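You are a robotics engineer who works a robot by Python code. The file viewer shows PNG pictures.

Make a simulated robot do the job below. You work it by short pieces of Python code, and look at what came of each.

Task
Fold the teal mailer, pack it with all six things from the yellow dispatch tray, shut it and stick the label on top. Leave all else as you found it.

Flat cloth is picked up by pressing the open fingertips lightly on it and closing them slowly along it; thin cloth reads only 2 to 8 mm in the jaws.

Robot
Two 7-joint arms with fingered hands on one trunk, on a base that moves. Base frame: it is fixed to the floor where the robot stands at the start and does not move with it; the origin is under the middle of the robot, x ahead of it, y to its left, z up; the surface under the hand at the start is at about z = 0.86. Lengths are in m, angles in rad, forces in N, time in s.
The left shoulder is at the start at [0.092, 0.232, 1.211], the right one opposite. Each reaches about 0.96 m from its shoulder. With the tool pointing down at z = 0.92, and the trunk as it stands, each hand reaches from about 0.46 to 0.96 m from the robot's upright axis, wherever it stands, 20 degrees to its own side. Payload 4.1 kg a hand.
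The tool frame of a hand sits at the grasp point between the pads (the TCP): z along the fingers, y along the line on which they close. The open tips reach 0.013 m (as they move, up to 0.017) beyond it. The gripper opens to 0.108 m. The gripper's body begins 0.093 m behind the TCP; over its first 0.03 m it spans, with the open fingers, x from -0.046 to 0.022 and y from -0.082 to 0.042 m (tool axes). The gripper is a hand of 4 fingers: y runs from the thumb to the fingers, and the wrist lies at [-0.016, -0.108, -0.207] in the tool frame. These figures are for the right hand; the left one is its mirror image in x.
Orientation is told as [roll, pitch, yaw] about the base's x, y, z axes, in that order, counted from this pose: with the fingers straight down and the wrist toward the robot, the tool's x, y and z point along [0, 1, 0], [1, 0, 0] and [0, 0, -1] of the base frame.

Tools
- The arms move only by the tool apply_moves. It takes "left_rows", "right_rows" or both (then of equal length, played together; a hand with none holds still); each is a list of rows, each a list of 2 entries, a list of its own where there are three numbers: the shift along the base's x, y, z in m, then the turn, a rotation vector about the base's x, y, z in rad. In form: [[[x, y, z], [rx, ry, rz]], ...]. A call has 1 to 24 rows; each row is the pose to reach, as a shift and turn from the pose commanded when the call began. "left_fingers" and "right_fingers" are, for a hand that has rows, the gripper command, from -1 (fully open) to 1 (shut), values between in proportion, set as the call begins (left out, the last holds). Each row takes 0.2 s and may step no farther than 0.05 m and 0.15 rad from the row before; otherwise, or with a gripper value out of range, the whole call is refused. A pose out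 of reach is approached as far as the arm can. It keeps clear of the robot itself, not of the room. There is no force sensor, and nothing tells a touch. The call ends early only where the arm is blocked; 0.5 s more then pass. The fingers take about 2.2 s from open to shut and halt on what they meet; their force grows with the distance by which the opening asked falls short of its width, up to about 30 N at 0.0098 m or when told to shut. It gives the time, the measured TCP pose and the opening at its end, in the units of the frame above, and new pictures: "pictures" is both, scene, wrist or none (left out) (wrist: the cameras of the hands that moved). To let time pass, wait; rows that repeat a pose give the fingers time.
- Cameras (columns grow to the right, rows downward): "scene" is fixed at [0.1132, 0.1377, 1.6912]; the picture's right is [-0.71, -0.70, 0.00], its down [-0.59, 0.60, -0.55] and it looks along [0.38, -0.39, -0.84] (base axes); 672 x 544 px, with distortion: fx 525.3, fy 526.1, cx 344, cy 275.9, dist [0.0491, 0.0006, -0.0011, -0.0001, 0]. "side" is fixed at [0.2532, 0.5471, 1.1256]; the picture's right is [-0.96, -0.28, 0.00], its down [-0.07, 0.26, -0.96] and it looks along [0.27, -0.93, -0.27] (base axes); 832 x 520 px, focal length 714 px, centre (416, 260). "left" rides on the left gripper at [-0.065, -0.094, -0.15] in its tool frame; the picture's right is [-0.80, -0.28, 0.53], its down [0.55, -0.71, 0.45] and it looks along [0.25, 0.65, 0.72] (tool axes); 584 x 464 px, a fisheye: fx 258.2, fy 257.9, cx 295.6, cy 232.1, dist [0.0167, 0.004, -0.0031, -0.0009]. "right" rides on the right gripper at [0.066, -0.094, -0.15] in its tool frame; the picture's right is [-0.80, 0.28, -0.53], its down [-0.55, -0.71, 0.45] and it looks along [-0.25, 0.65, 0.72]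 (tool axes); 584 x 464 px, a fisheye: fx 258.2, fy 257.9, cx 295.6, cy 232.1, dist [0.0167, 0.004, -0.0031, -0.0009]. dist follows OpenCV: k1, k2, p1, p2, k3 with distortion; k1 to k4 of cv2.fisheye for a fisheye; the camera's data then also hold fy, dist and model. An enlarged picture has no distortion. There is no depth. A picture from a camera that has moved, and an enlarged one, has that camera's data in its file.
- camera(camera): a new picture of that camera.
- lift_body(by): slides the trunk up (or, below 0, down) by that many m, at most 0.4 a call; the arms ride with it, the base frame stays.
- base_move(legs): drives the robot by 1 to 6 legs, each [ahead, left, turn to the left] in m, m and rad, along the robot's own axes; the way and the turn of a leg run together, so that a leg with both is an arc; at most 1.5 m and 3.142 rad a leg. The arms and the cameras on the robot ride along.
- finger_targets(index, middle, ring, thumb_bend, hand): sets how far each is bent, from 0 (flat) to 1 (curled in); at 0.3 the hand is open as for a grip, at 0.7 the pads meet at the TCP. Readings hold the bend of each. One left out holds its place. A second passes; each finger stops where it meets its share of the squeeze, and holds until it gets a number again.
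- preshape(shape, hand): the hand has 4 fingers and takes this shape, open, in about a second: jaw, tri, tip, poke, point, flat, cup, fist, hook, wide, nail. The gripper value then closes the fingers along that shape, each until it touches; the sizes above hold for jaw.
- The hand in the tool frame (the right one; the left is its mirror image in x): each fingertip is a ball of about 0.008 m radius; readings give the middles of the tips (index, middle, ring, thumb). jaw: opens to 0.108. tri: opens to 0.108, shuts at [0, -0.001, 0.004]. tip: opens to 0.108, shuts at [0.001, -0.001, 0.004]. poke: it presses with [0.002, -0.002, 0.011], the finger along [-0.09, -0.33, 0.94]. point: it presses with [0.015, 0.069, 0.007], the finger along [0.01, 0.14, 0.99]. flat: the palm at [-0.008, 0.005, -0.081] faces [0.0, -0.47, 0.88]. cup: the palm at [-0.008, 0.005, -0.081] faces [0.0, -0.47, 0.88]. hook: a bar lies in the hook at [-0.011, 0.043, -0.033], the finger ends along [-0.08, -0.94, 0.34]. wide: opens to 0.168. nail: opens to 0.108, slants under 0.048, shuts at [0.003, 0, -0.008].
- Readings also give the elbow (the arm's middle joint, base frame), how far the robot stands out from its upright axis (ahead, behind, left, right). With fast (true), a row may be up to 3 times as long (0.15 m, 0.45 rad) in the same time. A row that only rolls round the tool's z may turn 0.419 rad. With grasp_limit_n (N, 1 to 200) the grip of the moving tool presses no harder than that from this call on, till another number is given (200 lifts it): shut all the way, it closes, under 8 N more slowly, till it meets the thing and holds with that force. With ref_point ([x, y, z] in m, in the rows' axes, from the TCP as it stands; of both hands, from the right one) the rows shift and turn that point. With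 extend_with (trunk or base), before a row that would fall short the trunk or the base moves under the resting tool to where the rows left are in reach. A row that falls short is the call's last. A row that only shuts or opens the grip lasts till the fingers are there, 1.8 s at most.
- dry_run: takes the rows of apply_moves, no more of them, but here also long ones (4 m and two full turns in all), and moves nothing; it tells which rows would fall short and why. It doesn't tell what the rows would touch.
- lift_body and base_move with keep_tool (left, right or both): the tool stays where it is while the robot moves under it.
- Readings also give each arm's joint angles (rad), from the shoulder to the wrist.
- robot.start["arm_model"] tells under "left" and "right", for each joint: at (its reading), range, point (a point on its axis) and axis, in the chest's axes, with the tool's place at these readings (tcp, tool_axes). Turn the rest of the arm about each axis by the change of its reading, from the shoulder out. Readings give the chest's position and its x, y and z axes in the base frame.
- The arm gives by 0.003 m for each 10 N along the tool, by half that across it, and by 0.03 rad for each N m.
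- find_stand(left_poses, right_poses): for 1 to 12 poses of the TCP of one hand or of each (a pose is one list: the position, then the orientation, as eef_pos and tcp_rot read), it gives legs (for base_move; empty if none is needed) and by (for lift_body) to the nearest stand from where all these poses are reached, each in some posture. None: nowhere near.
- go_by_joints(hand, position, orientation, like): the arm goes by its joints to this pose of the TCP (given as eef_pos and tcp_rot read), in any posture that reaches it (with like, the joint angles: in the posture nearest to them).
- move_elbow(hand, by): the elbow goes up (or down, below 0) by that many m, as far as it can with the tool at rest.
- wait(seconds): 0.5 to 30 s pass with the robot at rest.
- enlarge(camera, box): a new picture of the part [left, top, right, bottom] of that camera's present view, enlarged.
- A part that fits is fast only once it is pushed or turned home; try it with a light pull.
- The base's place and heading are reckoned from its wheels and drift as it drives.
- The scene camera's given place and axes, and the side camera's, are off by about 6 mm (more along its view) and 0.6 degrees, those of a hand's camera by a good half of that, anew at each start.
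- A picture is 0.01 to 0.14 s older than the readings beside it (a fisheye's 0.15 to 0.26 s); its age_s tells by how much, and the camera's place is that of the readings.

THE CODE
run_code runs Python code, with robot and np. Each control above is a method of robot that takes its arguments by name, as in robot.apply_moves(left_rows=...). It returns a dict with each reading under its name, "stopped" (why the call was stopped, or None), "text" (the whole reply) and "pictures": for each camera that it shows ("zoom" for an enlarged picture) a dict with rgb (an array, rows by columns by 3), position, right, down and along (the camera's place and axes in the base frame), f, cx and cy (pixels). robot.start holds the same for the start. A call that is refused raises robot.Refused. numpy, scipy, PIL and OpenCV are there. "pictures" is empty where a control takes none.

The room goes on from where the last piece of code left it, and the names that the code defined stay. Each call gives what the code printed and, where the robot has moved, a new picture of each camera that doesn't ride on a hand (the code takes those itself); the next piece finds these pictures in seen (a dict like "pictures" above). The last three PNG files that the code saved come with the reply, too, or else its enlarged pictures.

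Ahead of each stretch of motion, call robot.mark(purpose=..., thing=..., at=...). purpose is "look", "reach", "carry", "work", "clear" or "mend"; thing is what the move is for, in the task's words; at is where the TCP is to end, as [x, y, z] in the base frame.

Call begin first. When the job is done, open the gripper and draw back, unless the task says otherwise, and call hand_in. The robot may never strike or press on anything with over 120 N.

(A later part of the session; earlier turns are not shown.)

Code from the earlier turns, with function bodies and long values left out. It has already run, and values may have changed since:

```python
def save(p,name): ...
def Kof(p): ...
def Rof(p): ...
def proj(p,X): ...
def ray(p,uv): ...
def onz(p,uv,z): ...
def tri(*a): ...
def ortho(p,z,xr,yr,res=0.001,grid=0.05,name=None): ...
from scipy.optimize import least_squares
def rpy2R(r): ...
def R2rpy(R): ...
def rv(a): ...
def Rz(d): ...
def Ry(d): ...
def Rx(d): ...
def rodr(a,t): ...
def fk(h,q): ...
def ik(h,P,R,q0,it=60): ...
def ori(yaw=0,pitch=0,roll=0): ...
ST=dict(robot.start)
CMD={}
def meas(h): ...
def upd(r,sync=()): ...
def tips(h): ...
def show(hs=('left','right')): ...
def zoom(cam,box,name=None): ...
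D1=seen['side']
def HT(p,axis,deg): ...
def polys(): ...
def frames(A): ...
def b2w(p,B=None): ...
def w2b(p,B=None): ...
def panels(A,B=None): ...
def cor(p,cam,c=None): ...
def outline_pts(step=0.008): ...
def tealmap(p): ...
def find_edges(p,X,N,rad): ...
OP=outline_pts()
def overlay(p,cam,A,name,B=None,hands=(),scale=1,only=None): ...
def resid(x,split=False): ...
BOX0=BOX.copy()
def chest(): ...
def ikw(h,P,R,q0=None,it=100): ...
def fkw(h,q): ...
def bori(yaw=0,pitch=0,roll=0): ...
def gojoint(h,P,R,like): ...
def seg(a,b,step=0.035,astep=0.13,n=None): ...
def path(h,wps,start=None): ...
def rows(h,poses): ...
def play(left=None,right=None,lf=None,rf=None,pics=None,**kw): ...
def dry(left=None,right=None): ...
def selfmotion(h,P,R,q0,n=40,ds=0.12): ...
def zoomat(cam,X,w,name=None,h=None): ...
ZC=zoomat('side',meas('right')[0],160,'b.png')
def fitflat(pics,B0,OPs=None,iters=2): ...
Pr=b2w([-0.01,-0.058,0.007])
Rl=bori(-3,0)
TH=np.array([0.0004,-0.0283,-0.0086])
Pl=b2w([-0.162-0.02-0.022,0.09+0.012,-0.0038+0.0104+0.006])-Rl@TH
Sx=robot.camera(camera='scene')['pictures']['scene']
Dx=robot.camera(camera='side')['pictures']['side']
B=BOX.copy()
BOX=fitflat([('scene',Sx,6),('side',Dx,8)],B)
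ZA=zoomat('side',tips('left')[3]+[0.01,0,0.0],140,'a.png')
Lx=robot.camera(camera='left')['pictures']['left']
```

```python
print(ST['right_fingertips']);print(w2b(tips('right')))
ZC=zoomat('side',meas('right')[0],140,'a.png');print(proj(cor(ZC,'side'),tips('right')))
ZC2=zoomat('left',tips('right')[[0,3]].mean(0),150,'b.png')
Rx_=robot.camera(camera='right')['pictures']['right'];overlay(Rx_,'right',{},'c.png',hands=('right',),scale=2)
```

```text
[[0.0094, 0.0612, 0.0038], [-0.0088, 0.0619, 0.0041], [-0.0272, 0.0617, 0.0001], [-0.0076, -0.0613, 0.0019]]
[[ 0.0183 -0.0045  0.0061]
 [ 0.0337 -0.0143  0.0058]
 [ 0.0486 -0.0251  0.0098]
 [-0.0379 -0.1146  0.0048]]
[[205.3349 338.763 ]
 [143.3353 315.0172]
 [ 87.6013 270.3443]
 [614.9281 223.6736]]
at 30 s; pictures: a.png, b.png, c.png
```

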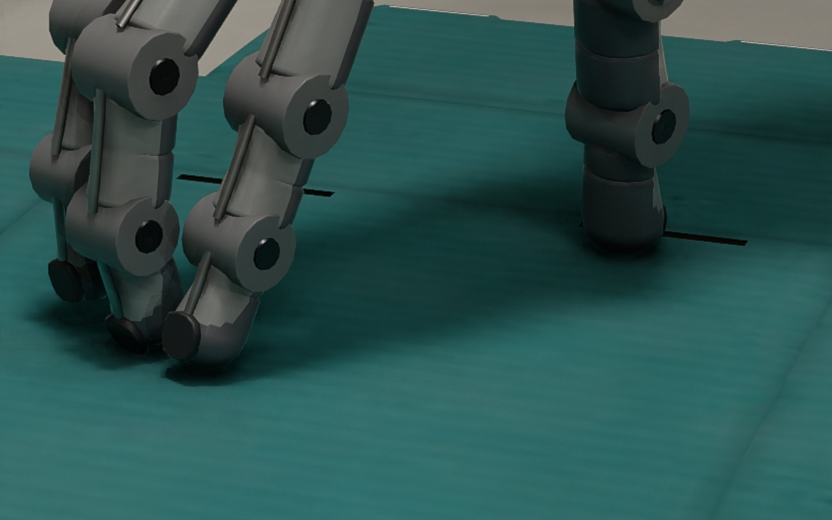

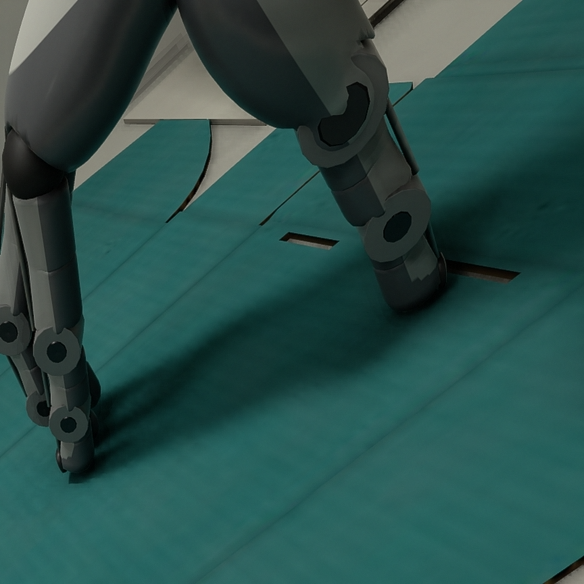

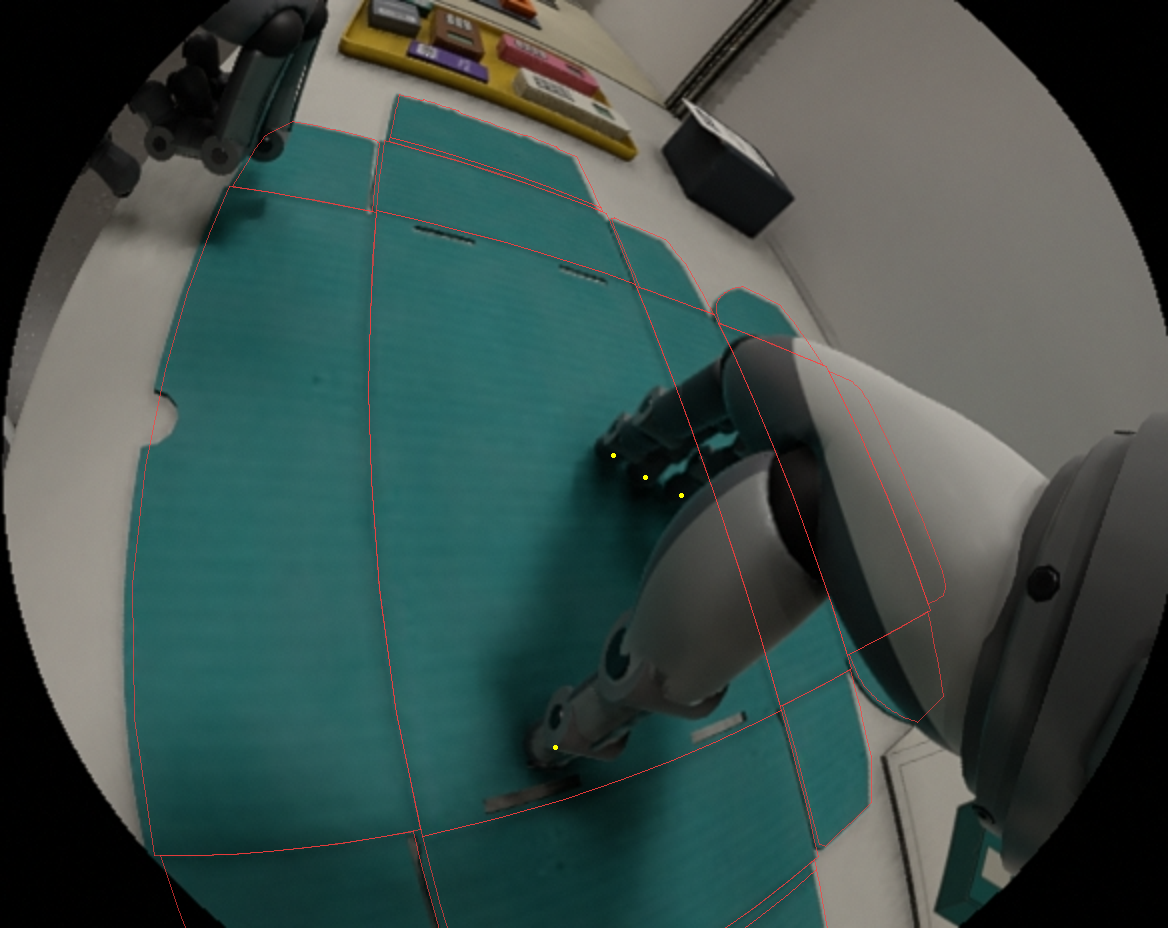

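```python
p0=CMD['right'][0].copy();Rr=bori(55,-2.3,-10)
p1=p0.copy();p1[2]=0.8695
p2=p1+Rz(BOX[3])@np.array([-0.019,0.012,0])
robot.mark(purpose='mend',thing='teal mailer (slide it clear of the card)',at=list(p2))
r=play(right=path('right',[(p1,Rr,0.003,0.06),(p2,None,0.004)]))
show(['right']);print(ST['right_fingertips']);print(w2b(tips('right')))
Sx=robot.camera(camera='scene')['pictures']['scene'];Dx=robot.camera(camera='side')['pictures']['side']
ortho(cor(Sx,'scene'),BOX[2],(0.12,0.8),(-0.55,0.2),name='a.png')
B=BOX.copy();B[:2]=b2w([-0.018,0.011,0])[:2]
B=fitflat([('scene',Sx,10),('side',Dx,14)],B,iters=3);print(w2b(B[:3],BOX0))
overlay(Dx,'side',{},'b.png',B=B,hands=('left','right'),scale=2)
```

```text
right pos [0.324, -0.2478, 0.873] rot [-10.1  -1.6  48.6] open 0.102 jaw [0.3, 0.3, 0.3, 0.34] q [0.892, 0.895, -0.949, 1.778, 1.049, -0.923, 0.007] elbow [-0.058, -0.5048, 1.0663]
   err mm [ 0.4 -0.4  3.5] deg [-0.6  0.4  0.2]
[[0.0082, 0.0613, 0.0039], [-0.0101, 0.0613, 0.004], [-0.0272, 0.0617, 0.0001], [-0.0072, -0.0595, 0.0011]]
[[ 0.0013  0.0073  0.0046]
 [ 0.0161 -0.003   0.0077]
 [ 0.0295 -0.012   0.0146]
 [-0.0556 -0.1004  0.0067]]
fit [ 0.3519 -0.1993  0.8648 -7.3624] [169, 147] 0.27
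[-0.0063  0.005   0.    ]
at 33 s; pictures: scene, side, a.png, b.png
```

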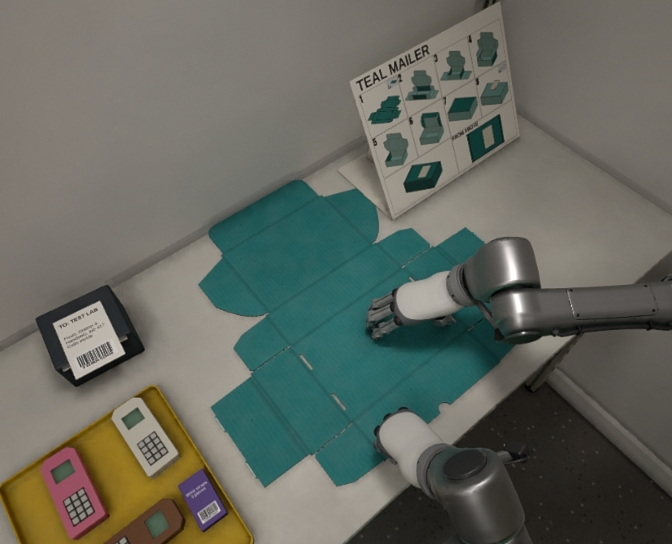

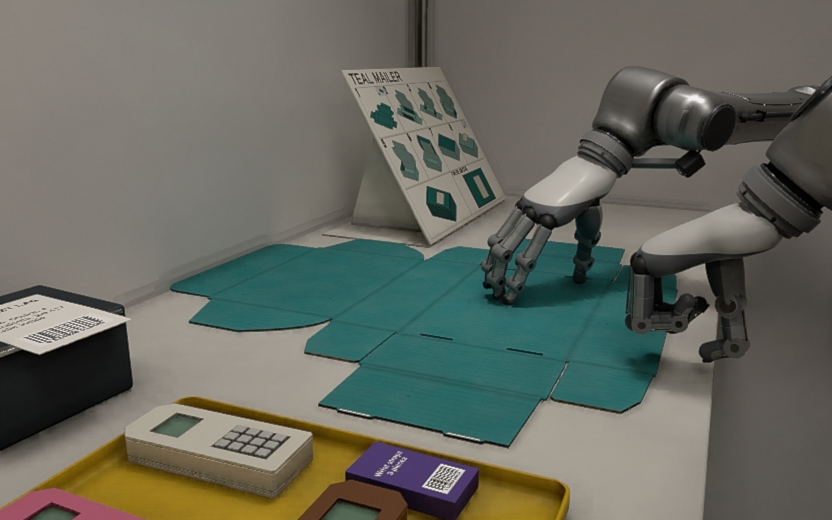

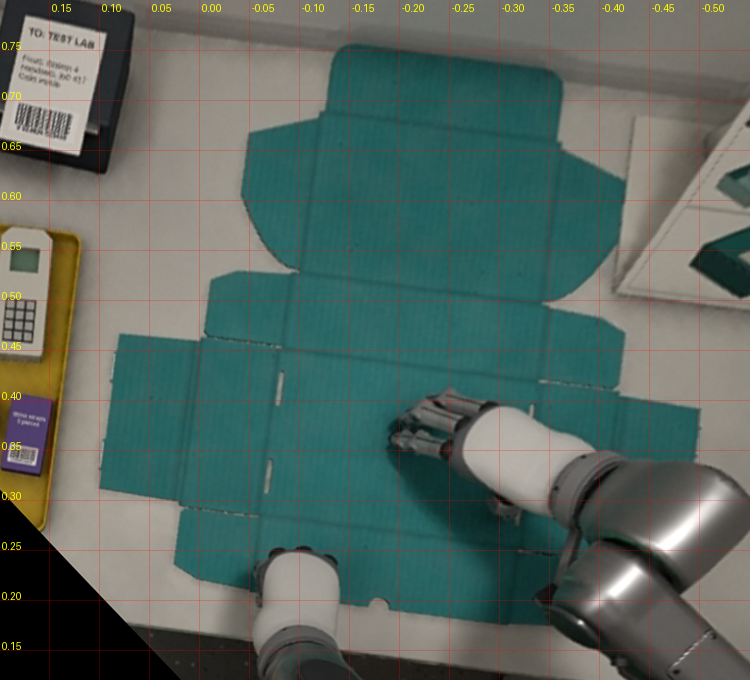

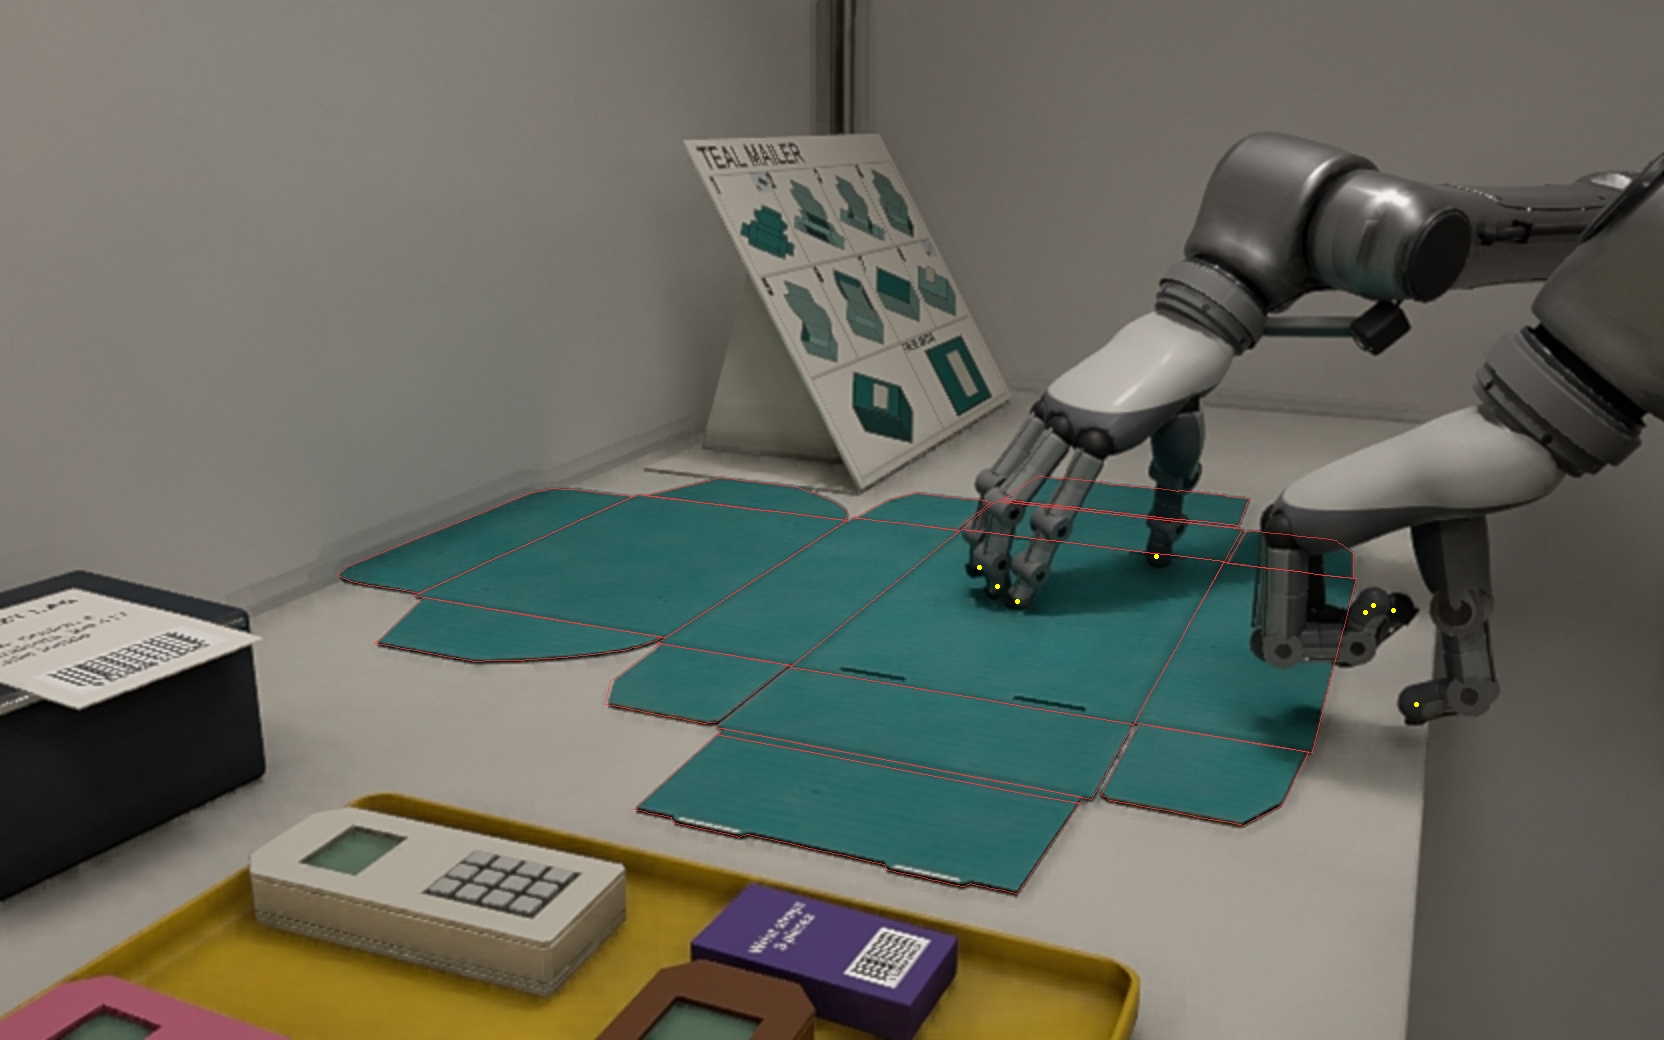

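```python
BOX=B.copy()
import re,ast
def truecmd(h):
    t=robot.dry_run(**{h+'_rows':[[[0,0,0],[0,0,0]]]})['text']
    T=np.array(ast.literal_eval(re.search(r'\[\[.*\]\]',t).group(0))); return (T-np.array(ST[h+'_fingertips'])@CMD[h][1].T).mean(0)
for h in('left','right'): print(h,truecmd(h)-CMD[h][0])
CMD['left']=(truecmd('left'),CMD['left'][1])
ZT_=0.860
def bw(u,v,z): 
    p=b2w([u,v,0]);p[2]=ZT_+z;return p
def wb(p):
    q=w2b(p);q[...,2]=np.array(p)[...,2]-ZT_;return q
Rr=bori(62,-3,-8)
robot.mark(purpose='reach',thing='front wall of the teal mailer',at=list(bw(-0.135,0.09,0.001)))
Rl=bori(0,0)
def thp(u,v,z,R): return bw(u,v,z)-R@TH
r=play(right=path('right',[(CMD['right'][0]+[0.003,0,0.008],None,0.008),(bw(0.02,-0.055,0.017),Rr,0.02),(bw(0.022,-0.055,0.0098),None,0.004)]),
       left=path('left',[(thp(-0.178,0.09,0.013,Rl),Rl,0.01),(thp(-0.176,0.09,0.0095,Rl),Rl,0.002),(thp(-0.169,0.09,0.0095,Rl),Rl,0.0035)]))
show();print(ST['left_fingertips']);print(wb(tips('left')),wb(tips('right')))
ZA=zoomat('side',tips('left')[3]+[0.01,0,0.0],100,'a.png');print(proj(cor(ZA,'side'),tips('left')))
```

```text
left [-0.0017  0.0022  0.0015]
right [-0.0008 -0.0012 -0.0001]
left pos [0.2241, -0.0927, 0.8603] rot [-0.3 -0.2 -7.2] open 0.0273 fingers [0.93, 0.93, 0.95, 0.28] q [1.093, 0.466, -1.34, 1.953, 0.492, -1.611, 1.641] elbow [0.102, 0.2787, 1.0448]
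   err mm [ 0.3 -0.3 -0.6] deg [-0.3 -0.1  0.1]
right pos [0.3677, -0.2558, 0.8727] rot [-8.2 -2.6 54.8] open 0.1081 jaw [0.3, 0.3, 0.3, 0.25] q [0.984, 0.838, -0.946, 1.543, 1.321, -0.901, -0.319] elbow [-0.0303, -0.4843, 1.0801]
   err mm [1.  0.9 2.9] deg [-0.5  0.1  0.1]
[[-0.0035, -0.0145, -0.0488], [0.0096, -0.0039, -0.0504], [0.0271, -0.0077, -0.06], [0.0004, -0.0283, -0.0086]]
[[-0.1551  0.0861  0.0491]
 [-0.1445  0.0992  0.0506]
 [-0.1484  0.1168  0.0601]
 [-0.1687  0.0898  0.0088]] [[ 0.0455  0.0019  0.0107]
 [ 0.0609 -0.0047  0.0129]
 [ 0.0754 -0.0122  0.0192]
 [ 0.0011 -0.1128  0.0092]]
[[ 427.4467  -97.4831]
 [ 314.9108  -86.8841]
 [ 342.5956 -114.4508]
 [ 518.411   275.1067]]
at 36 s; pictures: scene, side, a.png
```

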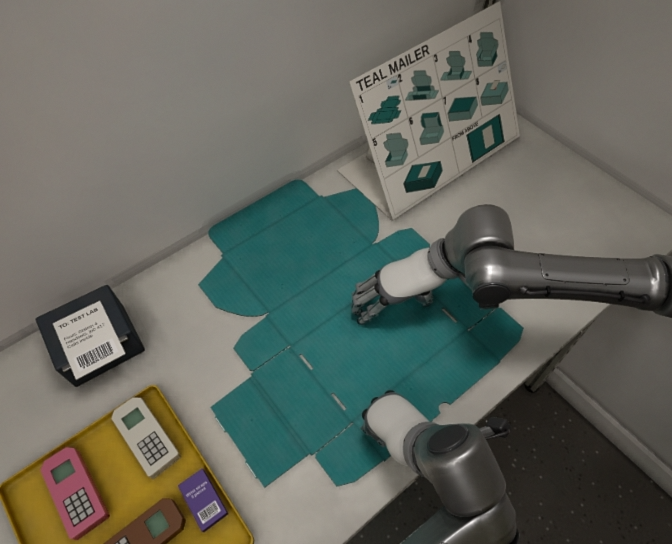

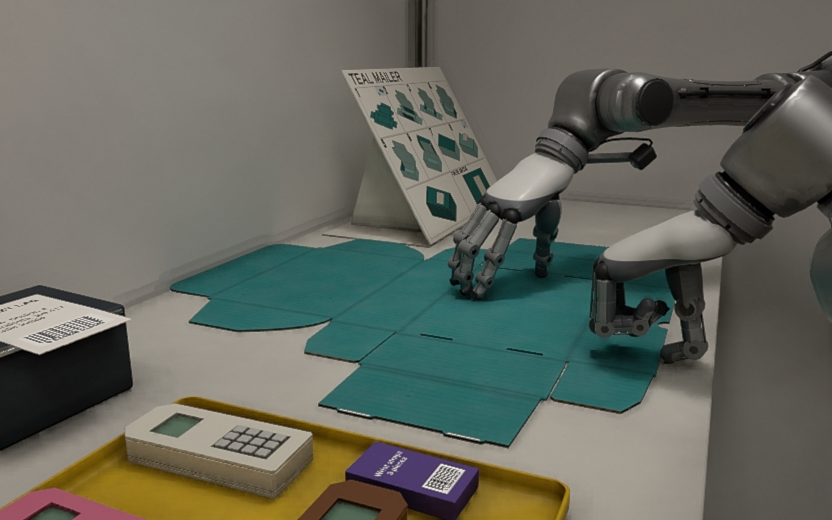

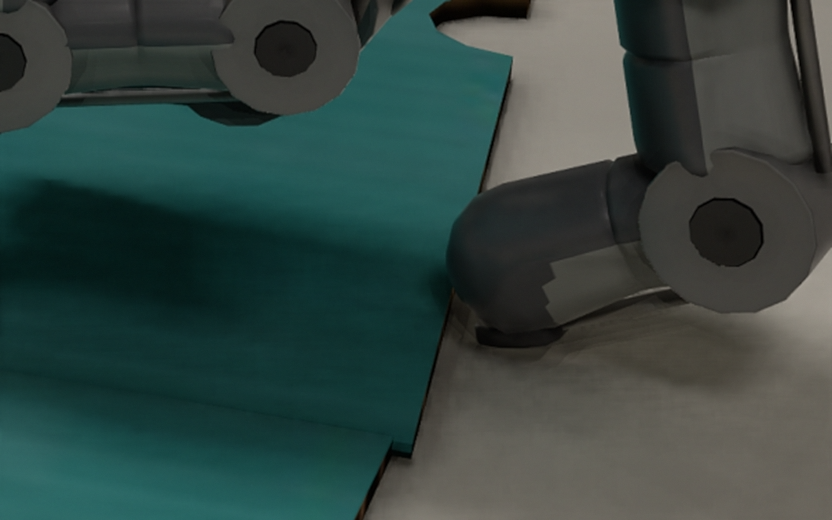

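```python
robot.mark(purpose='work',thing='front wall of the teal mailer',at=list(thp(-0.161,0.09,0.008,Rl)))
r=play(left=path('left',[(thp(-0.169,0.09,0.008,Rl),Rl,0.002),(thp(-0.161,0.09,0.008,Rl),Rl,0.002)]))
show();print(ST['left_fingertips']);print(wb(tips('left'))[3])
ZA=zoomat('side',tips('left')[3]+[0.01,0,0.0],100,'a.png');print(proj(cor(ZA,'side'),tips('left'))[3])
Dx=robot.camera(camera='side')['pictures']['side'];overlay(Dx,'side',{},'b.png',hands=('left','right'),scale=2)
```

```text
left pos [0.2306, -0.0934, 0.8605] rot [-0.3 -0.1 -7.2] open 0.0282 fingers [0.93, 0.93, 0.95, 0.26] q [1.096, 0.464, -1.335, 1.93, 0.497, -1.593, 1.625] elbow [0.1023, 0.2788, 1.0478]
   err mm [-1.2  0.1  1.1] deg [-0.3 -0.1  0.1]
right pos [0.3675, -0.2557, 0.8726] rot [-8.1 -2.3 54.8] open 0.1081 jaw [0.3, 0.3, 0.3, 0.28] q [0.984, 0.838, -0.946, 1.541, 1.323, -0.901, -0.323] elbow [-0.0296, -0.4813, 1.0814]
   err mm [0.8 1.  2.8] deg [-0.6  0.3  0.1]
[[-0.0035, -0.0145, -0.0488], [0.0096, -0.0039, -0.0504], [0.0271, -0.0077, -0.06], [0.0003, -0.0312, -0.0091]]
[-0.1651  0.0898  0.0095]
[518.1404 276.2182]
at 38 s; pictures: scene, side, a.png, b.png
```

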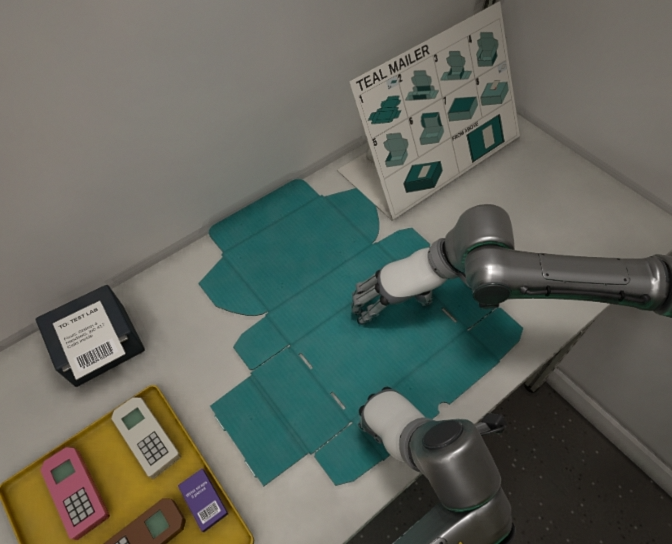

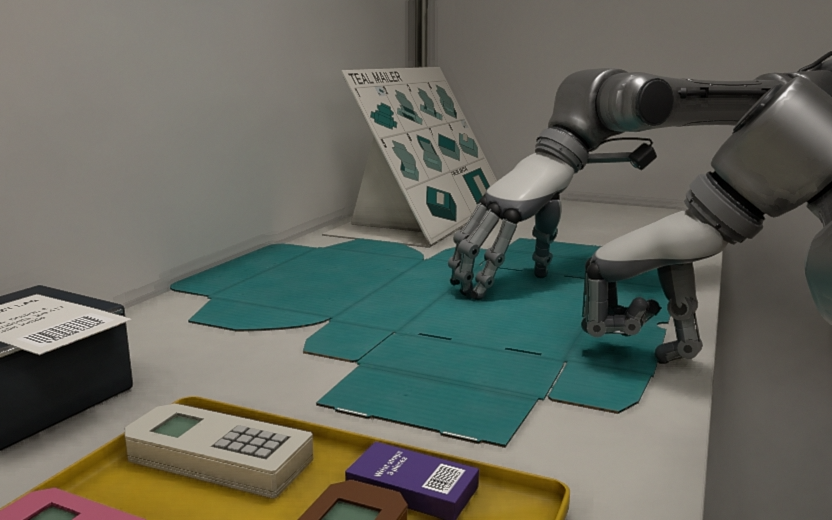

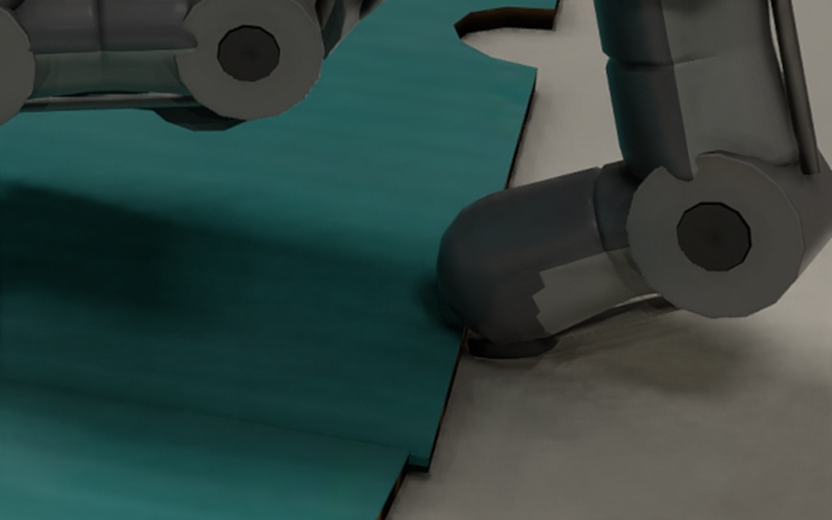

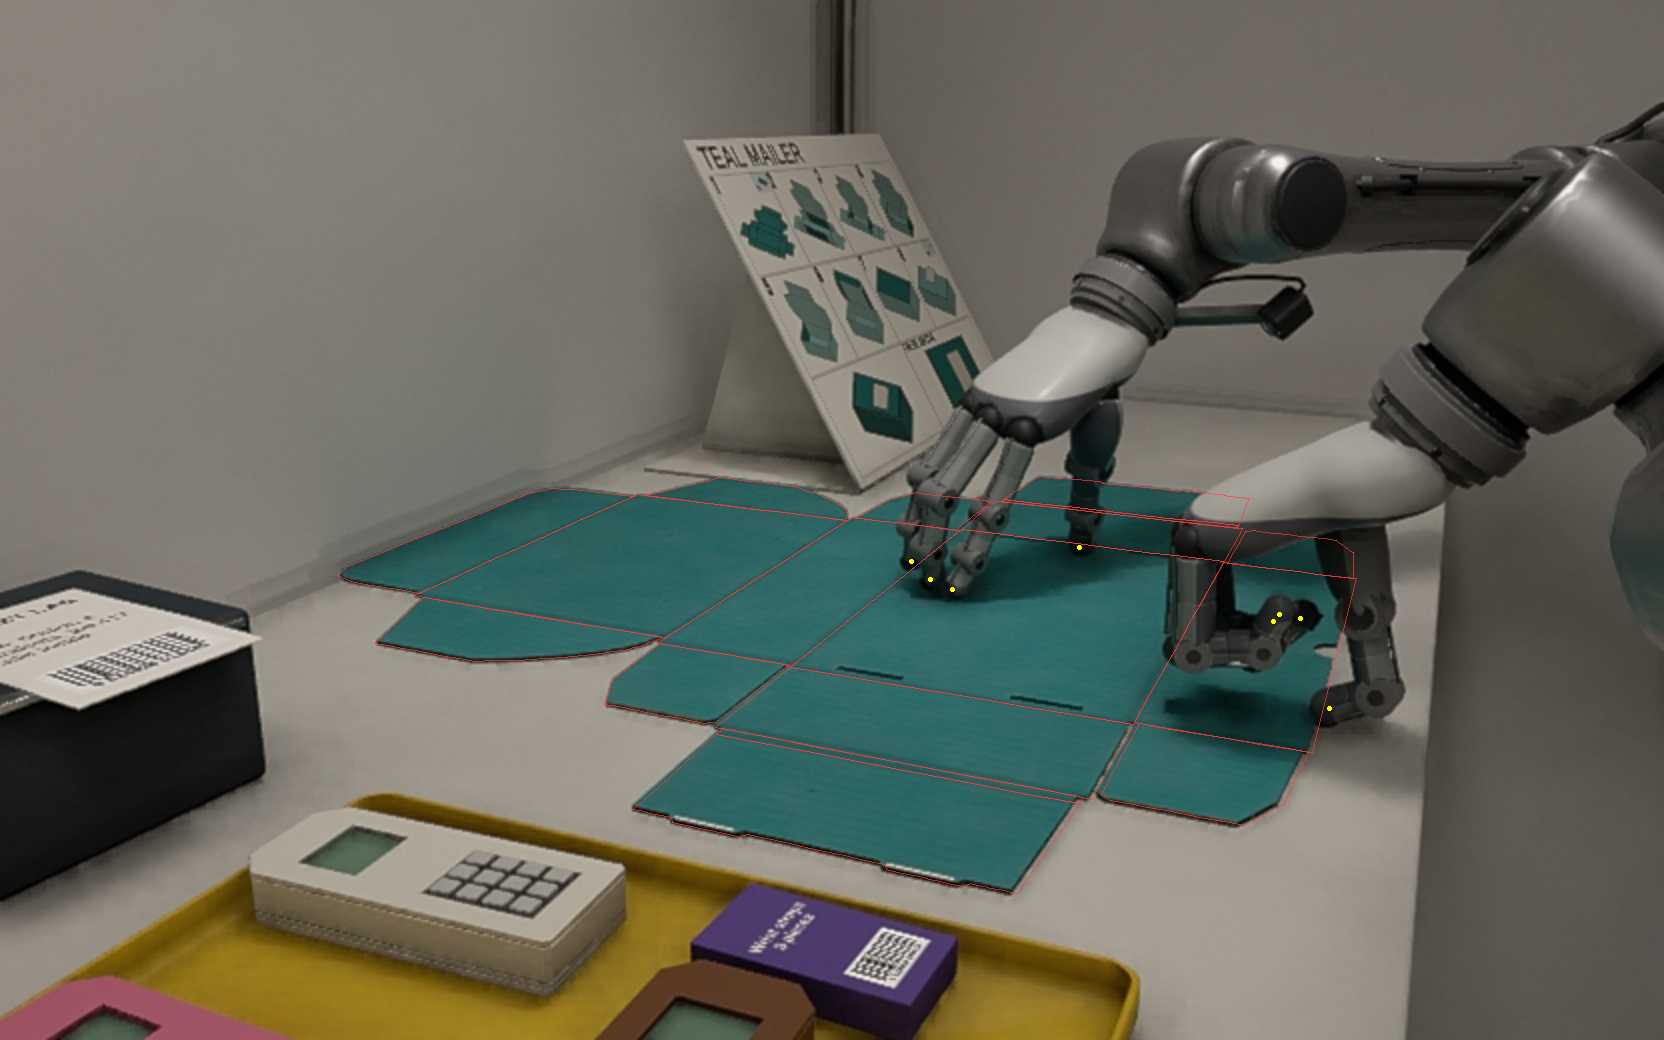

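```python
def arcF(a,r0=0.076,dz=0.008): 
    t=np.radians(a); return thp(-0.085-r0*np.cos(t),0.09,dz+r0*np.sin(t),Rl)
robot.mark(purpose='work',thing='front wall of the teal mailer',at=list(arcF(18)))
r=play(left=[(arcF(a),Rl) for a in (2,4,7,10,14,18)])
show();print(ST['left_fingertips']);print(wb(tips('left'))[3])
ZA=zoomat('side',tips('left')[3]+[0.01,0,0.0],100,'a.png');print(proj(cor(ZA,'side'),tips('left'))[3])
```

```text
left pos [0.2347, -0.0931, 0.8829] rot [-0.3 -0.2 -7.2] open 0.0272 fingers [0.93, 0.93, 0.95, 0.28] q [1.121, 0.471, -1.302, 1.951, 0.531, -1.625, 1.613] elbow [0.1066, 0.274, 1.0553]
   err mm [-0.8  0.8  0. ] deg [-0.3 -0.1  0.1]
right pos [0.3679, -0.2556, 0.8726] rot [-8.1 -2.3 54.8] open 0.1081 jaw [0.3, 0.3, 0.3, 0.28] q [0.984, 0.838, -0.946, 1.541, 1.323, -0.902, -0.323] elbow [-0.0296, -0.4813, 1.0814]
   err mm [1.2 1.1 2.8] deg [-0.6  0.3  0.1]
[[-0.0035, -0.0145, -0.0488], [0.0096, -0.0039, -0.0504], [0.0271, -0.0077, -0.06], [0.0012, -0.0279, -0.0089]]
[-0.1578  0.0915  0.0317]
[516.4581 273.2997]
at 39 s; pictures: scene, side, a.png
```

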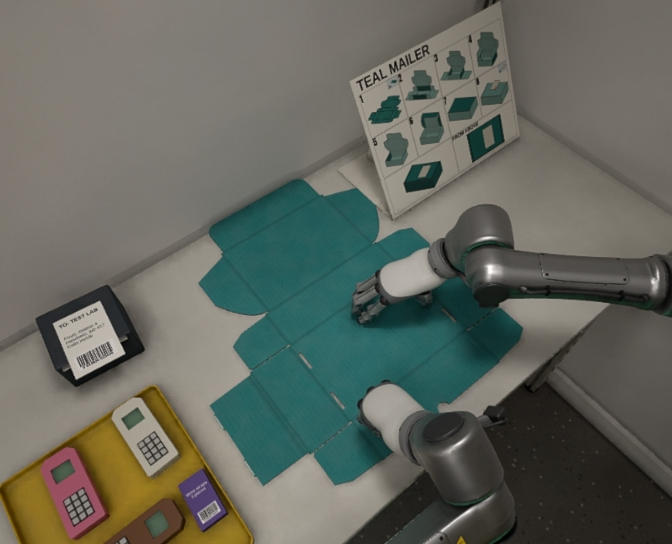

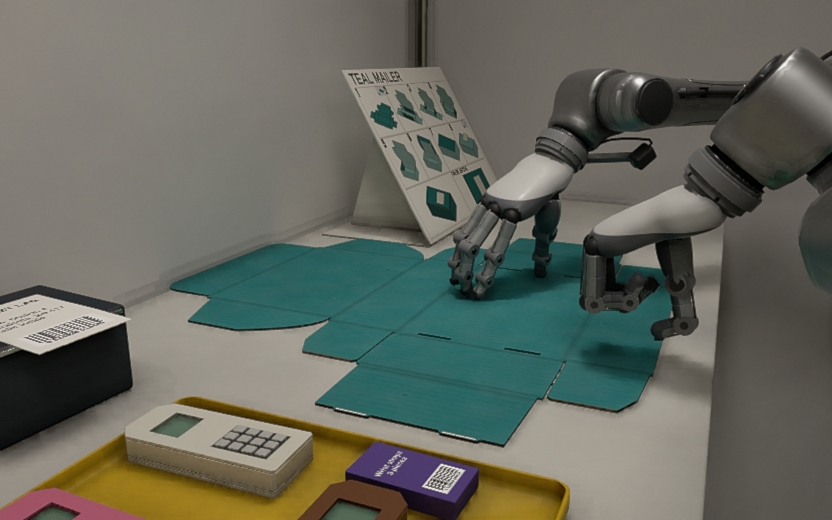

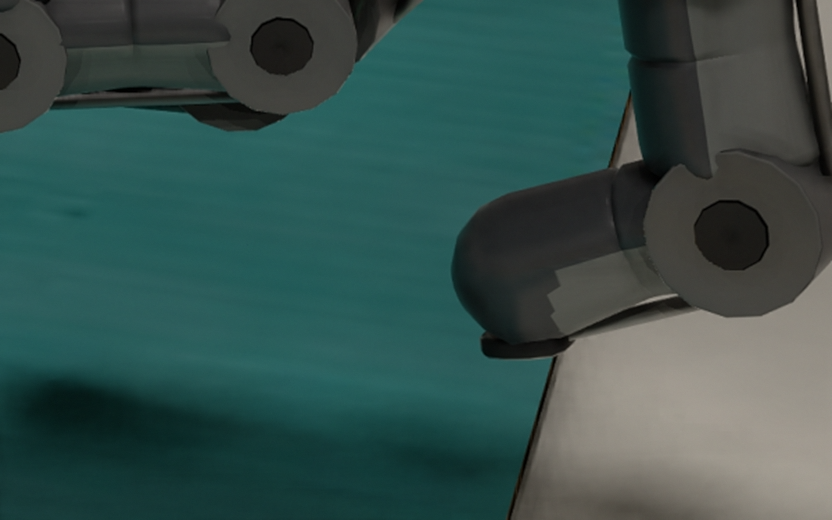

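```python
Sx=robot.camera(camera='scene')['pictures']['scene'];Dx=robot.camera(camera='side')['pictures']['side']
BOX=fitflat([('scene',Sx,6),('side',Dx,8)],BOX)
E1=onz(cor(D1,'side'),(704,519),0.8615);E2=onz(cor(D1,'side'),(724,215),0.8615)
E3=onz(cor(Sx,'scene'),(340,541),0.8615);E4=onz(cor(Sx,'scene'),(660,261),0.8615)
print('table edge',w2b(np.array([E1,E2,E3,E4])))
Rr=bori(72,-0.4,0)
robot.mark(purpose='mend',thing='teal mailer (slide it over the bench edge)',at=list(bw(0.025,-0.05,0.009)))
r=play(right=path('right',[(bw(0.025,-0.05,0.028),Rr,0.008)]))
r=upd(robot.preshape(shape='tip',hand='right'));print(ST['right_fingertips'],ST['right_bend'])
zoom('scene',[320,400,520,544],'a.png')
ZC=zoomat('side',meas('right')[0],140,'b.png');print(proj(cor(ZC,'side'),tips('right')))
```

```text
fit [ 0.3536 -0.1996  0.8648 -7.6566] [172, 166] 0.41
table edge [[-0.2117  0.3207 -0.0033]
 [-0.205  -0.6196 -0.0033]
 [-0.206   0.2485 -0.0033]
 [-0.2076 -0.5198 -0.0033]]
[[0.0001, 0.0613, 0.0029], [-0.0103, -0.0041, -0.0463], [-0.0268, -0.0076, -0.0546], [-0.007, -0.0611, 0.0021]] [0.31, 0.9, 0.92, 0.31]
[[232.8293 343.5352]
 [398.5211  23.2424]
 [342.2965 -33.0646]
 [557.4201 206.5016]]
at 42 s; pictures: scene, side, a.png, b.png
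```

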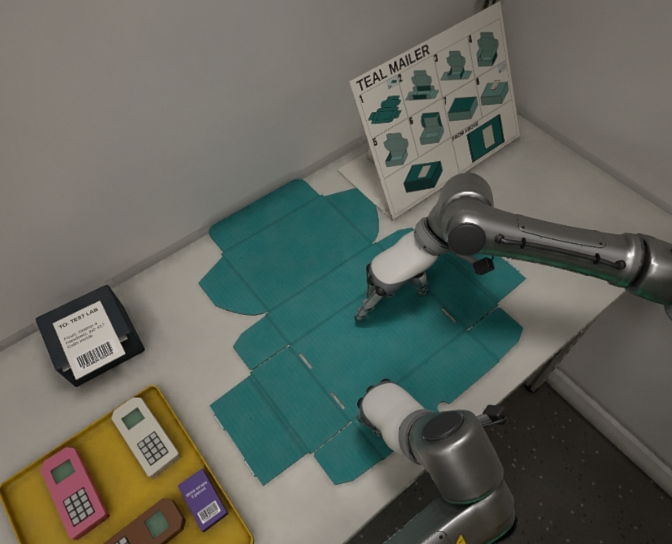

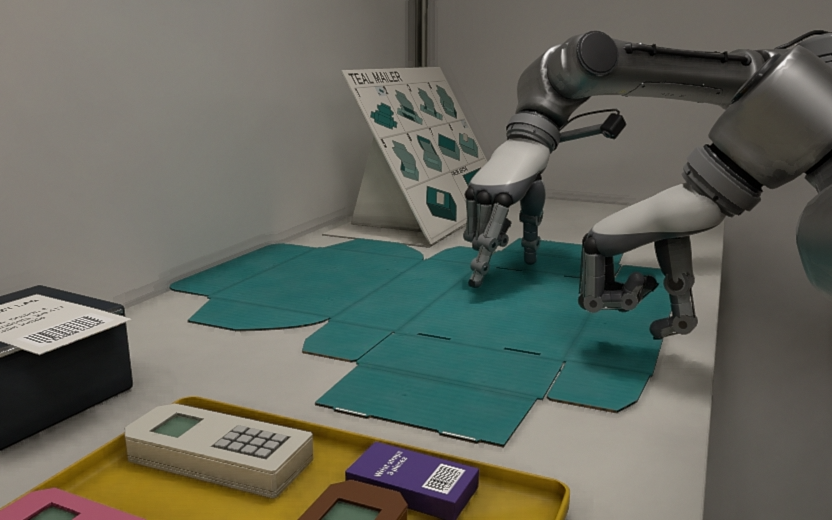

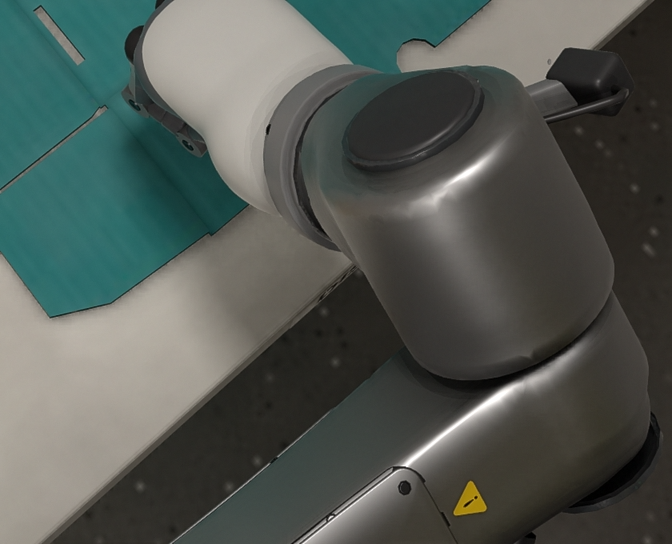

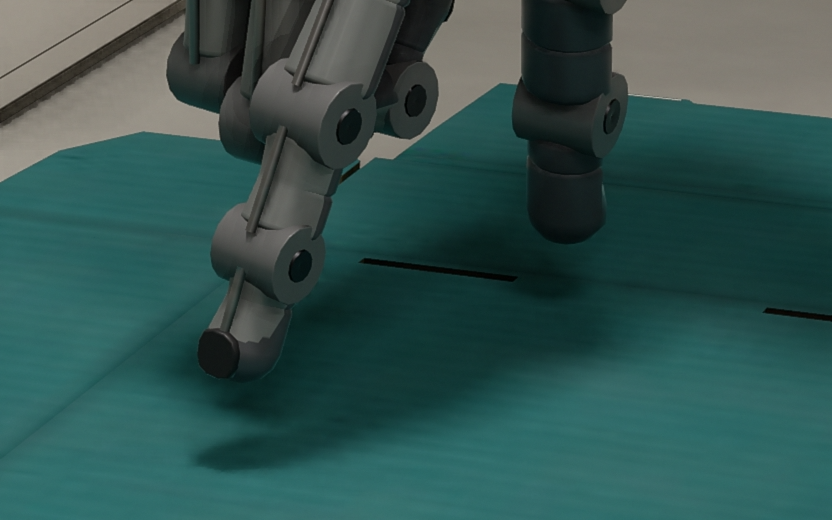

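```python
BOXT=BOX.copy()   # frame square to the table; table edge at u=-0.208
pr0=bw(0.025,-0.05,0.0095);pr1=bw(0.025-0.05,-0.05,0.0095)
robot.mark(purpose='work',thing='teal mailer (slide it over the bench edge)',at=list(bw(0.025-0.153,-0.05,0.0095)))
r=play(right=path('right',[(pr0,None,0.006),(pr1,None,0.0085)]))
show(['right']);print(wb(tips('right')))
Sx=robot.camera(camera='scene')['pictures']['scene'];Dx=robot.camera(camera='side')['pictures']['side']
B=BOX.copy();B[:2]=b2w([-0.048,0.0,0])[:2]
B=fitflat([('scene',Sx,8),('side',Dx,10)],B,iters=3);print(w2b(B[:3],BOXT))
overlay(Dx,'side',{},'b.png',B=B,hands=('left','right'),scale=1)
```

```text
right pos [0.3227, -0.2464, 0.8716] rot [-0.4 -0.3 64.7] open 0.0961 tip [0.31, 0.93, 0.95, 0.34] q [1.0, 0.864, -0.93, 1.548, 1.583, -1.035, -0.517] elbow [-0.0305, -0.4876, 1.0893]
   err mm [ 0.5 -0.5  2.1] deg [-0.3 -0.3  0.3]
[[-0.0059  0.008   0.009 ]
 [-0.0163 -0.0579  0.0613]
 [-0.0016 -0.0662  0.0712]
 [-0.0359 -0.111   0.01  ]]
fit [ 0.3099 -0.1934  0.8648 -7.8116] [178, 182] 0.33
[-0.0442  0.0003  0.    ]
at 45 s; pictures: scene, side, b.png
```

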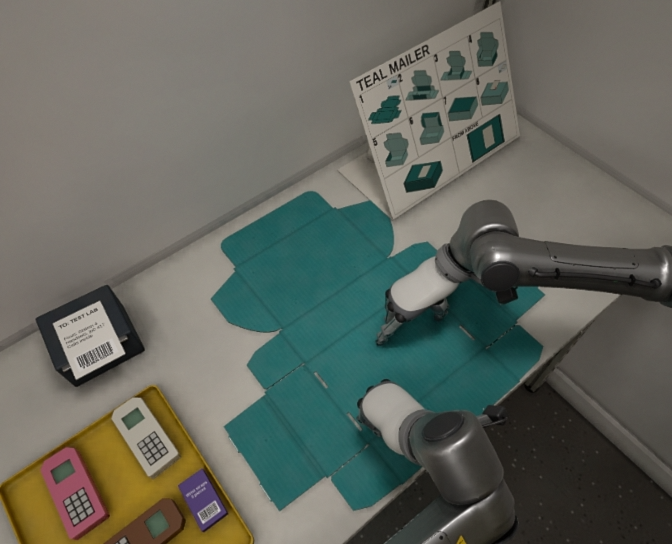

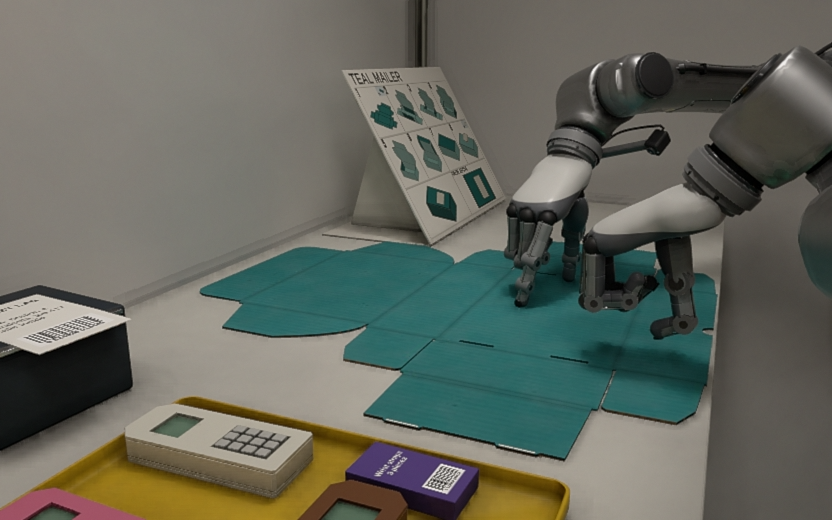

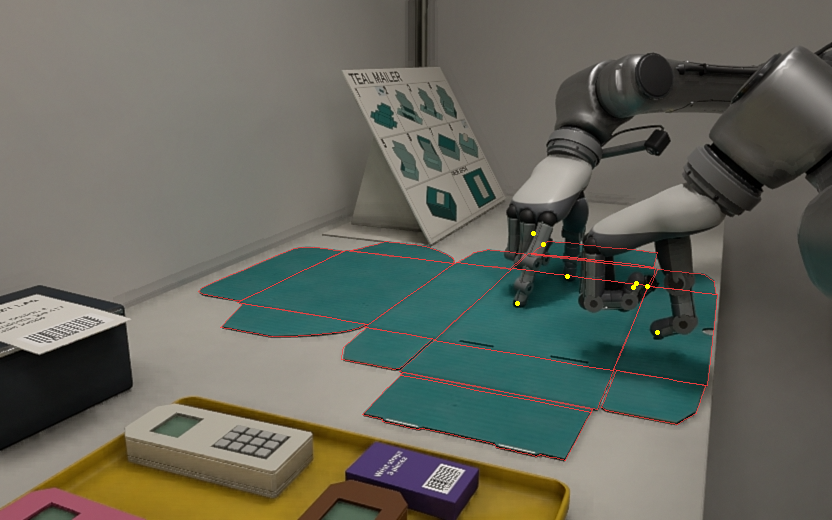

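```python
pr2=bw(0.025-0.161,-0.05,0.0092)
r=play(right=path('right',[(pr2,None,0.012)]))
Sx=robot.camera(camera='scene')['pictures']['scene'];Dx=robot.camera(camera='side')['pictures']['side']
B=BOXT.copy();B[:2]=b2w([-0.152,0.0,0],BOXT)[:2]
OPr=OP[OP[:,0]>-0.083]
B=fitflat([('scene',Sx,8),('side',Dx,10)],B,OPr,iters=3);print(w2b(B[:3],BOXT));BOX=B.copy()
show()
overlay(Dx,'side',{},'b.png',hands=('left','right'),scale=2)
```

```text
fit [ 0.2031 -0.184   0.8648 -2.2429] [8, 13] 1.07
[-0.1513 -0.0046  0.    ]
left pos [0.2352, -0.0931, 0.8819] rot [-0.3 -0.2 -7.2] open 0.0272 fingers [0.93, 0.93, 0.95, 0.28] q [1.121, 0.471, -1.302, 1.948, 0.532, -1.621, 1.611] elbow [0.1066, 0.2771, 1.0559]
   err mm [-0.3  0.8 -1. ] deg [-0.3 -0.1  0.1]
right pos [0.2134, -0.2309, 0.8751] rot [-0.6 -1.1 64.3] open 0.0961 tip [0.36, 0.93, 0.95, 0.35] q [0.846, 1.054, -0.934, 2.002, 1.422, -0.937, -0.236] elbow [-0.0977, -0.5475, 1.093]
   err mm [1.2 0.2 5.9] deg [ 0.4 -0.8 -0. ]
at 50 s; pictures: scene, side, b.png
```

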